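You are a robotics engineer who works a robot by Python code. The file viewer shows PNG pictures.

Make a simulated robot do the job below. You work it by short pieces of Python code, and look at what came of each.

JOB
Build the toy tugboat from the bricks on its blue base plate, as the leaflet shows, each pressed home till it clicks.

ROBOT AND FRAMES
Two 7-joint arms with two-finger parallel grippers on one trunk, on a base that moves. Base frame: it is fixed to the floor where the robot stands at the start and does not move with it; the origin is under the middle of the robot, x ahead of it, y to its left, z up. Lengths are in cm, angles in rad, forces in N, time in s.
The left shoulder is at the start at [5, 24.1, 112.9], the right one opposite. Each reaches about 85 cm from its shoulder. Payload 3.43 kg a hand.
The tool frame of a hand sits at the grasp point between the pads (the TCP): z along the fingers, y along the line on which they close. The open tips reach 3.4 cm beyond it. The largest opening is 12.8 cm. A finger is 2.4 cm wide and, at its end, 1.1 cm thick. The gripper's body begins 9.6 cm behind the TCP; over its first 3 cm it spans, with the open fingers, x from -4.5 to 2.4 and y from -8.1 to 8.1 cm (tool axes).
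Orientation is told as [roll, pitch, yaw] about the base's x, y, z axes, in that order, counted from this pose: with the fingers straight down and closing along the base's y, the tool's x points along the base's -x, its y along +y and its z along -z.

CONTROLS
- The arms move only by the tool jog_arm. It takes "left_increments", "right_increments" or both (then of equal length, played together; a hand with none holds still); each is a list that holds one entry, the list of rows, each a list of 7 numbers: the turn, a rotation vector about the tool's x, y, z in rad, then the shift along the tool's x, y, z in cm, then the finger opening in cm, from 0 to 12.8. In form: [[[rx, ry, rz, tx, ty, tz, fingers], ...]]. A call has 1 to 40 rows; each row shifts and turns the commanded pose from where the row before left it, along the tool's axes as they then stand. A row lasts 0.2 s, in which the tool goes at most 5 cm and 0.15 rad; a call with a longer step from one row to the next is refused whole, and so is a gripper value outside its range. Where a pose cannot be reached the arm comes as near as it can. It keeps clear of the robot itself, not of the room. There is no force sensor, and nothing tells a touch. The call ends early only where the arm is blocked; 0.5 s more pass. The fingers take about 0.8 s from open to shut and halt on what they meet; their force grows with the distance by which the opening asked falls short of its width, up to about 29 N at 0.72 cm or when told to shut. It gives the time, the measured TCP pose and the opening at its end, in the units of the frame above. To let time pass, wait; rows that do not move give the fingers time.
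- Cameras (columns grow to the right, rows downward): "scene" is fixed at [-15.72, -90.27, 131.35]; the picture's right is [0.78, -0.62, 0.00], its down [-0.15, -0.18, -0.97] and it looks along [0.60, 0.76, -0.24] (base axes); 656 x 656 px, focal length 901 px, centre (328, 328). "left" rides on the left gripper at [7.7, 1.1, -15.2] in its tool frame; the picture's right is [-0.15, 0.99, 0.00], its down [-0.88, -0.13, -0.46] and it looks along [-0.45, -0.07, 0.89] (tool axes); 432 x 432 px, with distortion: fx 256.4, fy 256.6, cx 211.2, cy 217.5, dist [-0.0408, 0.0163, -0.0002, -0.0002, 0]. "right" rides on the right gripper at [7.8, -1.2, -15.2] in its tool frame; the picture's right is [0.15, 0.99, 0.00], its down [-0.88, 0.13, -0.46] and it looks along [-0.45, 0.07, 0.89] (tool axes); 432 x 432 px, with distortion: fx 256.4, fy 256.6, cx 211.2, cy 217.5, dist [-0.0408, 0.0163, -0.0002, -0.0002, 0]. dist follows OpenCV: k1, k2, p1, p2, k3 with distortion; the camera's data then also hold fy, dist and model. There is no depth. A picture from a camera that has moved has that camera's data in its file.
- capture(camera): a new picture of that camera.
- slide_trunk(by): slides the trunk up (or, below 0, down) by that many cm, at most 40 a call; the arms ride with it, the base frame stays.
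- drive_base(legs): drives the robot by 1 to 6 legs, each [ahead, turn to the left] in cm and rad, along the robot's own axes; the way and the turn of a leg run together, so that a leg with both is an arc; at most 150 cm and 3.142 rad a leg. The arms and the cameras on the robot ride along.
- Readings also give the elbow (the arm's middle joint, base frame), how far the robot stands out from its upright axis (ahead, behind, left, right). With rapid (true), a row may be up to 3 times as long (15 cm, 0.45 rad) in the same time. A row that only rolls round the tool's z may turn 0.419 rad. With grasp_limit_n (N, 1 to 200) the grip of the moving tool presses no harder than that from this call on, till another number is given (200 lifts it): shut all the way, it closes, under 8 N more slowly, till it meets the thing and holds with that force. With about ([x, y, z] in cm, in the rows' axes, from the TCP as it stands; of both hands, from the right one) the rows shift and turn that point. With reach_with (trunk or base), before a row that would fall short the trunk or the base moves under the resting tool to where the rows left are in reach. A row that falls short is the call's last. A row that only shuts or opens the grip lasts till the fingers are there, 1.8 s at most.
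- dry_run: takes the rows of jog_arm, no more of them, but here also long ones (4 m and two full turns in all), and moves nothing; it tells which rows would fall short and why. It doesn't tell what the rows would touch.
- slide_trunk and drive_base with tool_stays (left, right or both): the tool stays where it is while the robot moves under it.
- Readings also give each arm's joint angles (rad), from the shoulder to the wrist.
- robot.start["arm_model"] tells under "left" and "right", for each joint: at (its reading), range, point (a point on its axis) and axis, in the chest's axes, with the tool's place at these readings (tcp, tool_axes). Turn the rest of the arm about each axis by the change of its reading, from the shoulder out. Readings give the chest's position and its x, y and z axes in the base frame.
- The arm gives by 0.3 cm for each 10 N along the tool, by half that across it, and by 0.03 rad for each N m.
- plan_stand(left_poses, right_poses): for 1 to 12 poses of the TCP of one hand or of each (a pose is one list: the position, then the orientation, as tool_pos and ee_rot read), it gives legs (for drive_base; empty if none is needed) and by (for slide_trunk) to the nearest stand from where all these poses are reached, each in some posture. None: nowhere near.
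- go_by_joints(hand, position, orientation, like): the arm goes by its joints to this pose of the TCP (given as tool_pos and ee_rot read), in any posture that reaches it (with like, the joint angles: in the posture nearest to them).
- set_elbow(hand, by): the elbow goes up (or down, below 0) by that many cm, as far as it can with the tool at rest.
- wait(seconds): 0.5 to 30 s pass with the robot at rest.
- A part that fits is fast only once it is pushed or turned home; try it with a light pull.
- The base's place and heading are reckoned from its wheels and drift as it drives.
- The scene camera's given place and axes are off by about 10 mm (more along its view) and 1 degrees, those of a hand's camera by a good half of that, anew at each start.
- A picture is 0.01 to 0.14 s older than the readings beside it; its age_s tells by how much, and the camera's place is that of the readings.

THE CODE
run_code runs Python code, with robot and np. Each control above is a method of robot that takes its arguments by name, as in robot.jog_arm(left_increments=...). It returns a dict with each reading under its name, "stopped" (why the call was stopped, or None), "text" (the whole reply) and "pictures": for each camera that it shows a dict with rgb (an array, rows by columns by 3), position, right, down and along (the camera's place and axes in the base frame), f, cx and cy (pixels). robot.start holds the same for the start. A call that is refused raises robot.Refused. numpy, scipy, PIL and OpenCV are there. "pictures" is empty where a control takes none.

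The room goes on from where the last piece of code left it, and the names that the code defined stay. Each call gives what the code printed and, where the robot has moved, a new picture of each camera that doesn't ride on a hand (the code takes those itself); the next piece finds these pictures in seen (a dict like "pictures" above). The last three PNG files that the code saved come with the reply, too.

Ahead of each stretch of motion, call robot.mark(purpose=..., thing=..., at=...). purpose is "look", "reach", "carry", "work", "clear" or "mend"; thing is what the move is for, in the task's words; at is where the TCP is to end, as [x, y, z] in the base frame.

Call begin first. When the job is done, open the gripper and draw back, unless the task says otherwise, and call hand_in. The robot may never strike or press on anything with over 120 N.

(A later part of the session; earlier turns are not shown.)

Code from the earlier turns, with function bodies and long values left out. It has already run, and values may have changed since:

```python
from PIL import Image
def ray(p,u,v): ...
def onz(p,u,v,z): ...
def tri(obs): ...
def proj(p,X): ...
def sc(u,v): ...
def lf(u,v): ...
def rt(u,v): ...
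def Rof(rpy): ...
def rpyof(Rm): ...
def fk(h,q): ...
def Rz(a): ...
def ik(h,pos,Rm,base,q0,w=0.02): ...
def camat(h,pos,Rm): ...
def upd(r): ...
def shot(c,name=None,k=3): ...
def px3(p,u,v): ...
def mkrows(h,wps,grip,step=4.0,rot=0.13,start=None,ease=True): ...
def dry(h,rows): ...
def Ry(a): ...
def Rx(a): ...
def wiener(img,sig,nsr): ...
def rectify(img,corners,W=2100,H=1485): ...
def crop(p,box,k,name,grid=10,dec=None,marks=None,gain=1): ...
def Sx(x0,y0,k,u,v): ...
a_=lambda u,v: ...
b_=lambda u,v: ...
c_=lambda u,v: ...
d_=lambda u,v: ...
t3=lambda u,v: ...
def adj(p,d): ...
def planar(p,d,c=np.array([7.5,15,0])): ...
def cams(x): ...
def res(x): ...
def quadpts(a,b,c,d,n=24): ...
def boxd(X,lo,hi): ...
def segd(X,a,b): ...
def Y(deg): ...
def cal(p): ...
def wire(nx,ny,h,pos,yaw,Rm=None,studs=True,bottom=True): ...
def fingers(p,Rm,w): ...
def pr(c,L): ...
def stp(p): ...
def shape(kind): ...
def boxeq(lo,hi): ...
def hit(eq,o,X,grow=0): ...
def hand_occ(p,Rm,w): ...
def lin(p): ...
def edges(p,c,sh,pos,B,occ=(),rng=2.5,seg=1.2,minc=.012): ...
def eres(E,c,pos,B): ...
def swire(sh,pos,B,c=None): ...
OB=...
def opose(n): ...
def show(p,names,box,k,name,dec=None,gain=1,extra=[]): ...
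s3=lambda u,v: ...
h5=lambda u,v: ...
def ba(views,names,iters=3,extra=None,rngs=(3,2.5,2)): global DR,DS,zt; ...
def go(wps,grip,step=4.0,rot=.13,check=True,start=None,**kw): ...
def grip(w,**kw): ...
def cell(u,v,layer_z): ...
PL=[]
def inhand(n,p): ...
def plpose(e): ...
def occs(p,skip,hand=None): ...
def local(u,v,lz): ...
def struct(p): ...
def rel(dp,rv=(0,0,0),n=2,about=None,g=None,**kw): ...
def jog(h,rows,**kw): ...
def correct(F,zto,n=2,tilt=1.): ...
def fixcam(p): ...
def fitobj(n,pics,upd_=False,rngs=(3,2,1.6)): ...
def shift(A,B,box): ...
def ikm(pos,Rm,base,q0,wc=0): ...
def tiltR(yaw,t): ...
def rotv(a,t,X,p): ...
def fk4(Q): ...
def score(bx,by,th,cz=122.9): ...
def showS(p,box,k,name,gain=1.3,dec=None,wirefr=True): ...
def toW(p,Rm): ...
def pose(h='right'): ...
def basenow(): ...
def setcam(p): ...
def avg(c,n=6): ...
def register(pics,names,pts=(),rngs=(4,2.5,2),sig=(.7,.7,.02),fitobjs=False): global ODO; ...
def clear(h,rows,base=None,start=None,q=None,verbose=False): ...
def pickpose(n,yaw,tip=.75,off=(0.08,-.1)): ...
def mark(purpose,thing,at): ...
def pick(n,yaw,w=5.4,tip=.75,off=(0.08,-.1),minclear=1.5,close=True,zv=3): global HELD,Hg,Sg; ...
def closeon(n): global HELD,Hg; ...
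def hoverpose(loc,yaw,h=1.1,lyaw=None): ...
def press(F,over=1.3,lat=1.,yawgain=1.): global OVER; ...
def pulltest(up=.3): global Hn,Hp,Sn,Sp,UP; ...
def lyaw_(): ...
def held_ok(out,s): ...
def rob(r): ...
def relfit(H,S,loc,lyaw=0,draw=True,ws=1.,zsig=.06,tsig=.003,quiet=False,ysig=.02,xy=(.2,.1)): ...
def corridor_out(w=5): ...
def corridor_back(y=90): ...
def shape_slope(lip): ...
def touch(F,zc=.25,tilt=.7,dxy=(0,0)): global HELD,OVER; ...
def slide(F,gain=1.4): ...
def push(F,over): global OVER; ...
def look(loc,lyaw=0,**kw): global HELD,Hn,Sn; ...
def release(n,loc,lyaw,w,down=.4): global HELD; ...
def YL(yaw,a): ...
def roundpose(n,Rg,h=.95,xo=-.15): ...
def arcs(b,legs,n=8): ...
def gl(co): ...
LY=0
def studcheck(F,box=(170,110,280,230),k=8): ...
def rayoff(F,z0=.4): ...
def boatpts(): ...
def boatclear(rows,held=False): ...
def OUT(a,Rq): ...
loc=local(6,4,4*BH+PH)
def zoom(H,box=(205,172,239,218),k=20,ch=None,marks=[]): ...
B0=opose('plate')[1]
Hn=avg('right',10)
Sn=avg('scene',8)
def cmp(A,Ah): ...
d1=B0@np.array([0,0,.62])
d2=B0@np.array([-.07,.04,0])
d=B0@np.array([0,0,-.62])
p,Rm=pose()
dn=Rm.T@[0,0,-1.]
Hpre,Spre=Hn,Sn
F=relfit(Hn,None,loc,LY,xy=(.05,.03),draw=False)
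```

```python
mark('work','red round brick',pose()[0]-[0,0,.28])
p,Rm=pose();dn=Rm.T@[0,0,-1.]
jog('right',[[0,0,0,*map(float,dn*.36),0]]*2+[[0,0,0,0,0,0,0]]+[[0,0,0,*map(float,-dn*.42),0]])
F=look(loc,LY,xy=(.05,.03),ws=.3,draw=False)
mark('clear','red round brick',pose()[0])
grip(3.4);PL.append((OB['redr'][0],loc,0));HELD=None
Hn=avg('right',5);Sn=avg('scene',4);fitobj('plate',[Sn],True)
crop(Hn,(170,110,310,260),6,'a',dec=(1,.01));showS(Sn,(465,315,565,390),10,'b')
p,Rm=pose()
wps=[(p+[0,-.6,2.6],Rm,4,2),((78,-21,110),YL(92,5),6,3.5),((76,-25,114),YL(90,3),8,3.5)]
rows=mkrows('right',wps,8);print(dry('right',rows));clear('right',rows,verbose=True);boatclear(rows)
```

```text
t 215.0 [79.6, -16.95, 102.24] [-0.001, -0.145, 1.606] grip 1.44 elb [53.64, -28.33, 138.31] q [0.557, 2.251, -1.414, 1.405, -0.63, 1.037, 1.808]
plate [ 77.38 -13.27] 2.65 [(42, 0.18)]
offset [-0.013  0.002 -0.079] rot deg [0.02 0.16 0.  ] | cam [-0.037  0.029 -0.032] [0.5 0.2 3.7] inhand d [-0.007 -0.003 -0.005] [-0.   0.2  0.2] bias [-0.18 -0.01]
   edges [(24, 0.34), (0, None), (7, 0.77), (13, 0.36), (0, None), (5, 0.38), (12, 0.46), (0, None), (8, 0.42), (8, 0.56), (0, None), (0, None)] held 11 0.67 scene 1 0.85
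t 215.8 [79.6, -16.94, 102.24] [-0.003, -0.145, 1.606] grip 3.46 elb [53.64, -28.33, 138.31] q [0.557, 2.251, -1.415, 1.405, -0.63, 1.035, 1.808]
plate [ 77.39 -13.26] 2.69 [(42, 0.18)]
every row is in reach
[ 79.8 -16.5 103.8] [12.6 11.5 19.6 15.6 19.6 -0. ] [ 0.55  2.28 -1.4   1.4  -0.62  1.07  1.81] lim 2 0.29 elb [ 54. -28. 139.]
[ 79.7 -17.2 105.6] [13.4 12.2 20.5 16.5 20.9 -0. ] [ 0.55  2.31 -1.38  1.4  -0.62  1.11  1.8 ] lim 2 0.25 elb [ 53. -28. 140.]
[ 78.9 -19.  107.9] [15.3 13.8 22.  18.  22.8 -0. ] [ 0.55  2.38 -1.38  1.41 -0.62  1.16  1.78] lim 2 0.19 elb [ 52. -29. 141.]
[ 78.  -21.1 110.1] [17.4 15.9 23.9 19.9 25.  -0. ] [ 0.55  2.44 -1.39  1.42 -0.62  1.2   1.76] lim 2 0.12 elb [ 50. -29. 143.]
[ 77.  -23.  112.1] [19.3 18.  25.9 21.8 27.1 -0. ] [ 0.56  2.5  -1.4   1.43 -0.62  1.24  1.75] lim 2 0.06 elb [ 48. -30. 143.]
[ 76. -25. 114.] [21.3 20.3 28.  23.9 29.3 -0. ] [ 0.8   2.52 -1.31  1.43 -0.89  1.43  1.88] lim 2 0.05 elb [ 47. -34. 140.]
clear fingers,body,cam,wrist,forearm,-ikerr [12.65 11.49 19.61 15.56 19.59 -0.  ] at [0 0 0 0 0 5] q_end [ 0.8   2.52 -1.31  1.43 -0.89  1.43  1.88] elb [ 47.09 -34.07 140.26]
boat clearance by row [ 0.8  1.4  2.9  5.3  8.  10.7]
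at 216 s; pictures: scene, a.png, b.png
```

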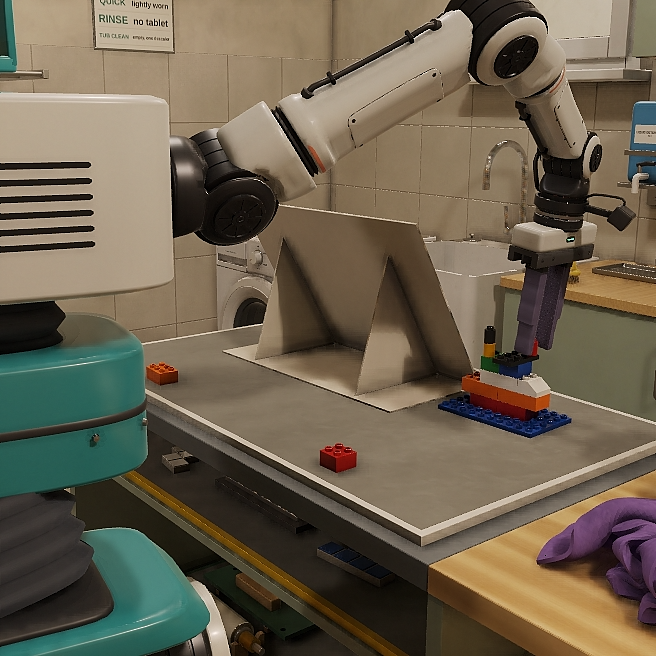

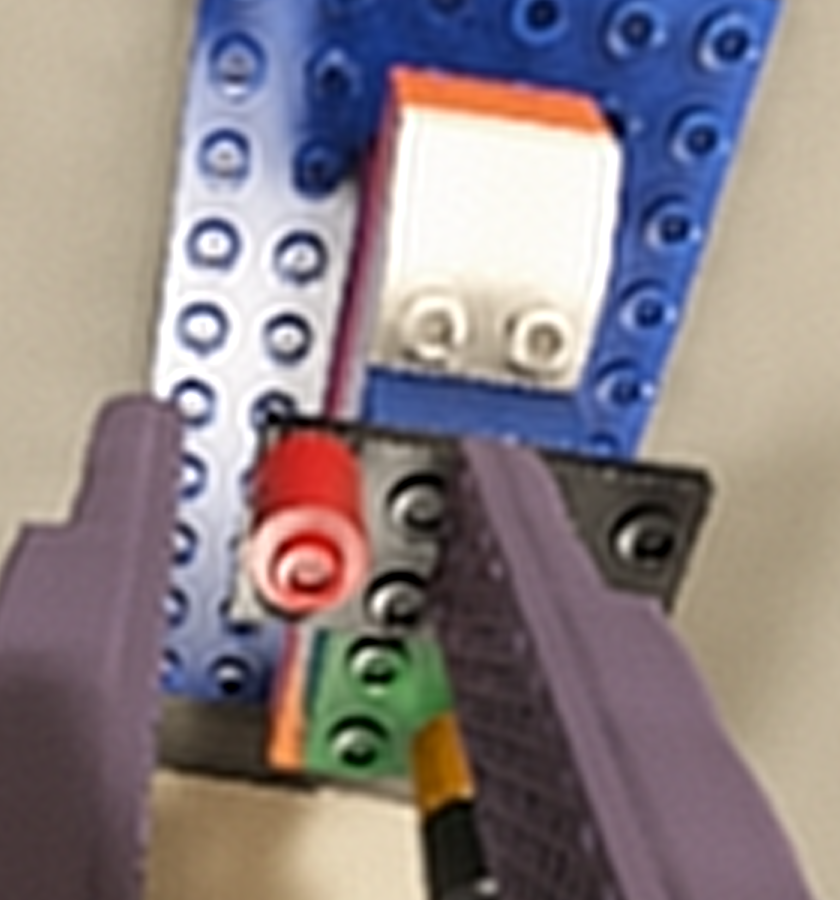

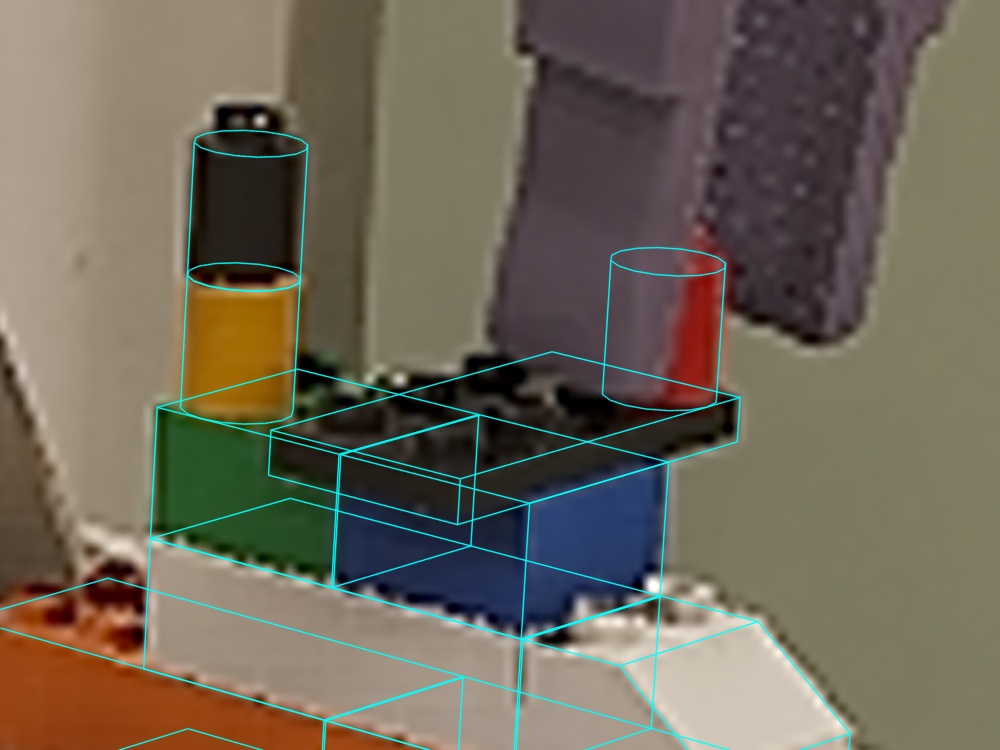

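```python
wps=[(p+[0,-.6,2.6],Rm,3.6,2),((79.5,-20,110),YL(92,5),8,3.5),((79,-23,116),YL(90,3),12.8,3.5)]
rows=mkrows('right',wps,12.8);clear('right',rows);boatclear(rows)
mark('clear','toy tugboat',wps[-1][0])
go(wps,12.8)
Hn=avg('right',8);Sn=avg('scene',8);fitobj('plate',[Sn],True)
crop(Hn,(110,90,320,300),5,'a',dec=(1,.01))
a=showS(Sn,(430,315,585,445),5,None);b=showS(Sn,(430,315,585,445),5,None,wirefr=False)
Image.fromarray(np.hstack([a,b])).save('b.png')
S0=np.array(robot.start['pictures']['scene']['rgb'],np.uint8)
Image.fromarray(np.hstack([S0,np.array(Sn['rgb'],np.uint8)])).save('c.png')
```

```text
clear fingers,body,cam,wrist,forearm,-ikerr [12.75 11.62 19.76 15.72 19.82 -0.  ] at [0 0 0 0 0 4] q_end [ 0.5   2.47 -1.32  1.27 -0.6   1.37  1.73] elb [ 49.47 -28.2  143.65]
boat clearance by row [ 0.8  1.6  4.4  8.  11.7]
t 217.3 [78.89, -23.56, 115.99] [-0.001, -0.054, 1.565] grip 12.79 elb [48.9, -28.45, 143.36] q [0.499, 2.466, -1.316, 1.257, -0.602, 1.381, 1.735]
   err [ 0.17  0.18 -0.01] [ 2. -1.  2.] mrad
plate [ 77.39 -13.26] 2.68 [(42, 0.18)]
at 217 s; pictures: scene, a.png, b.png, c.png
```

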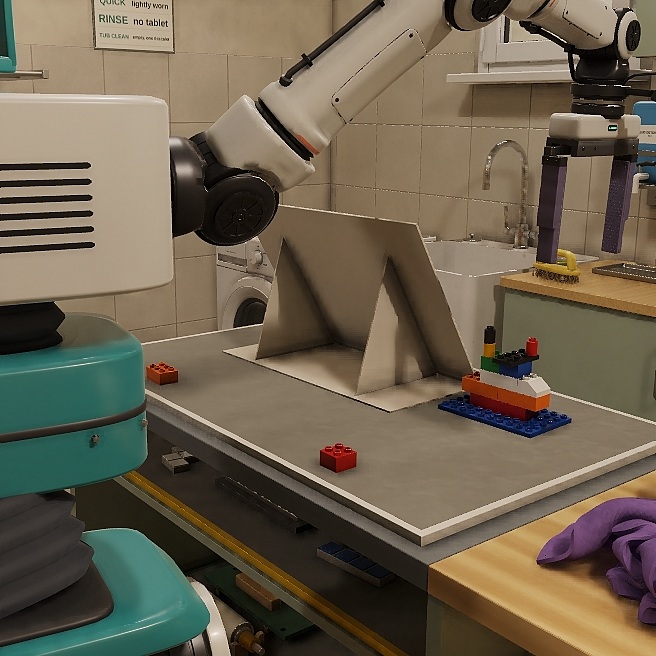

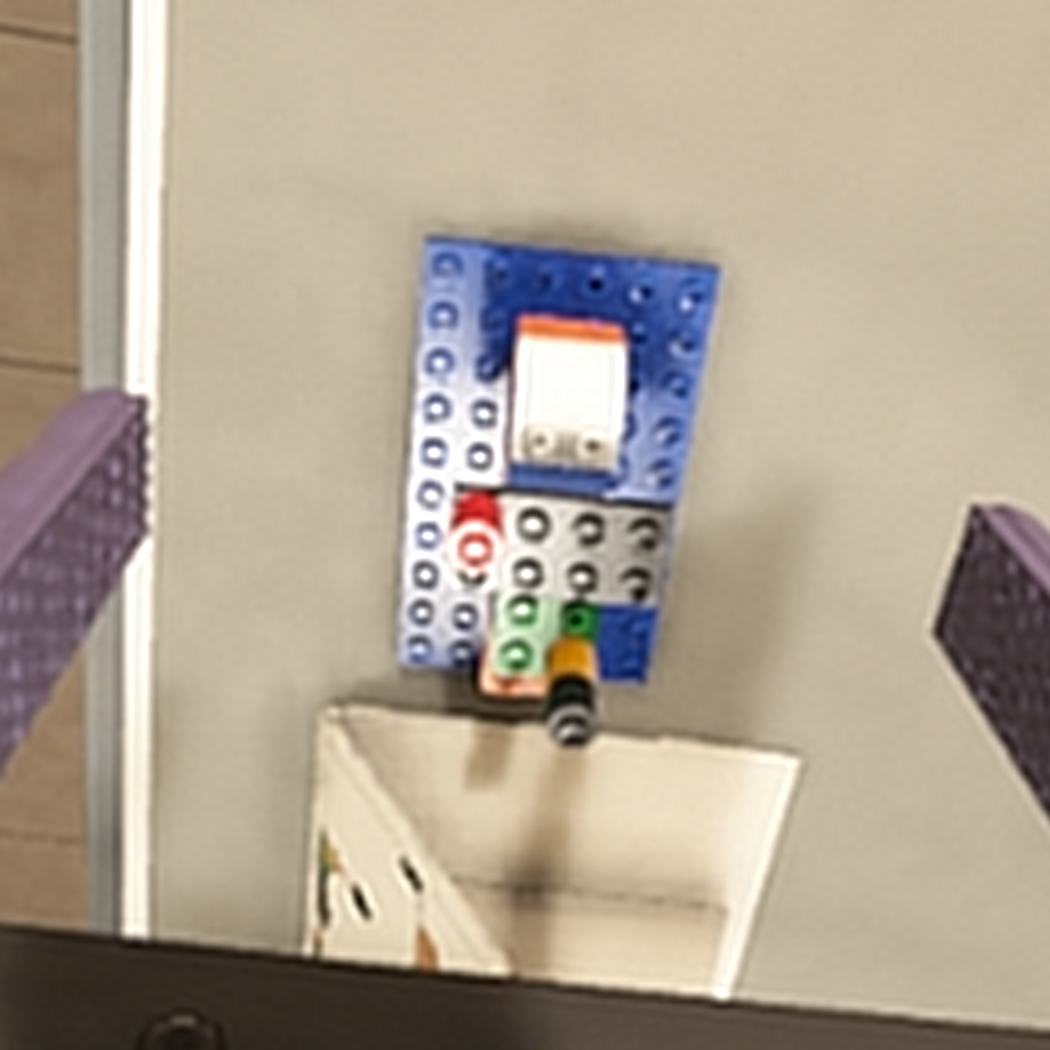

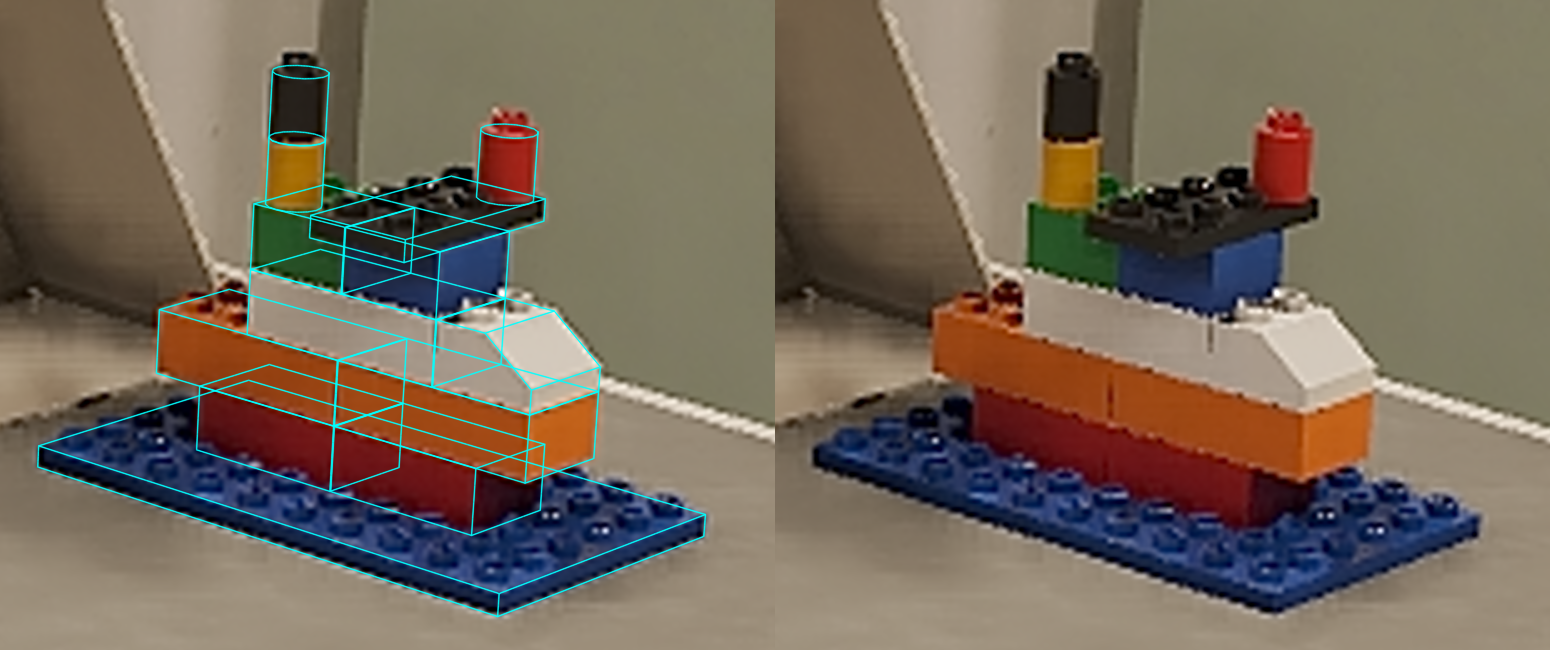

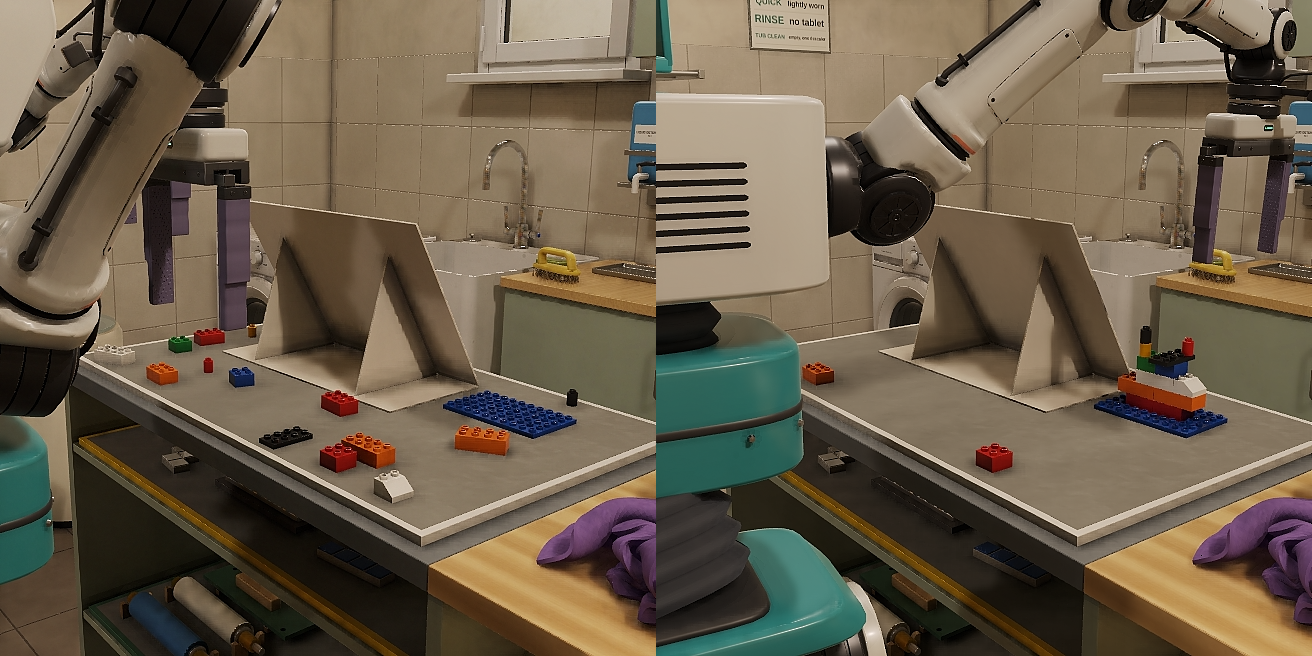

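Request:
hand_in()

```text
Handed in.
```

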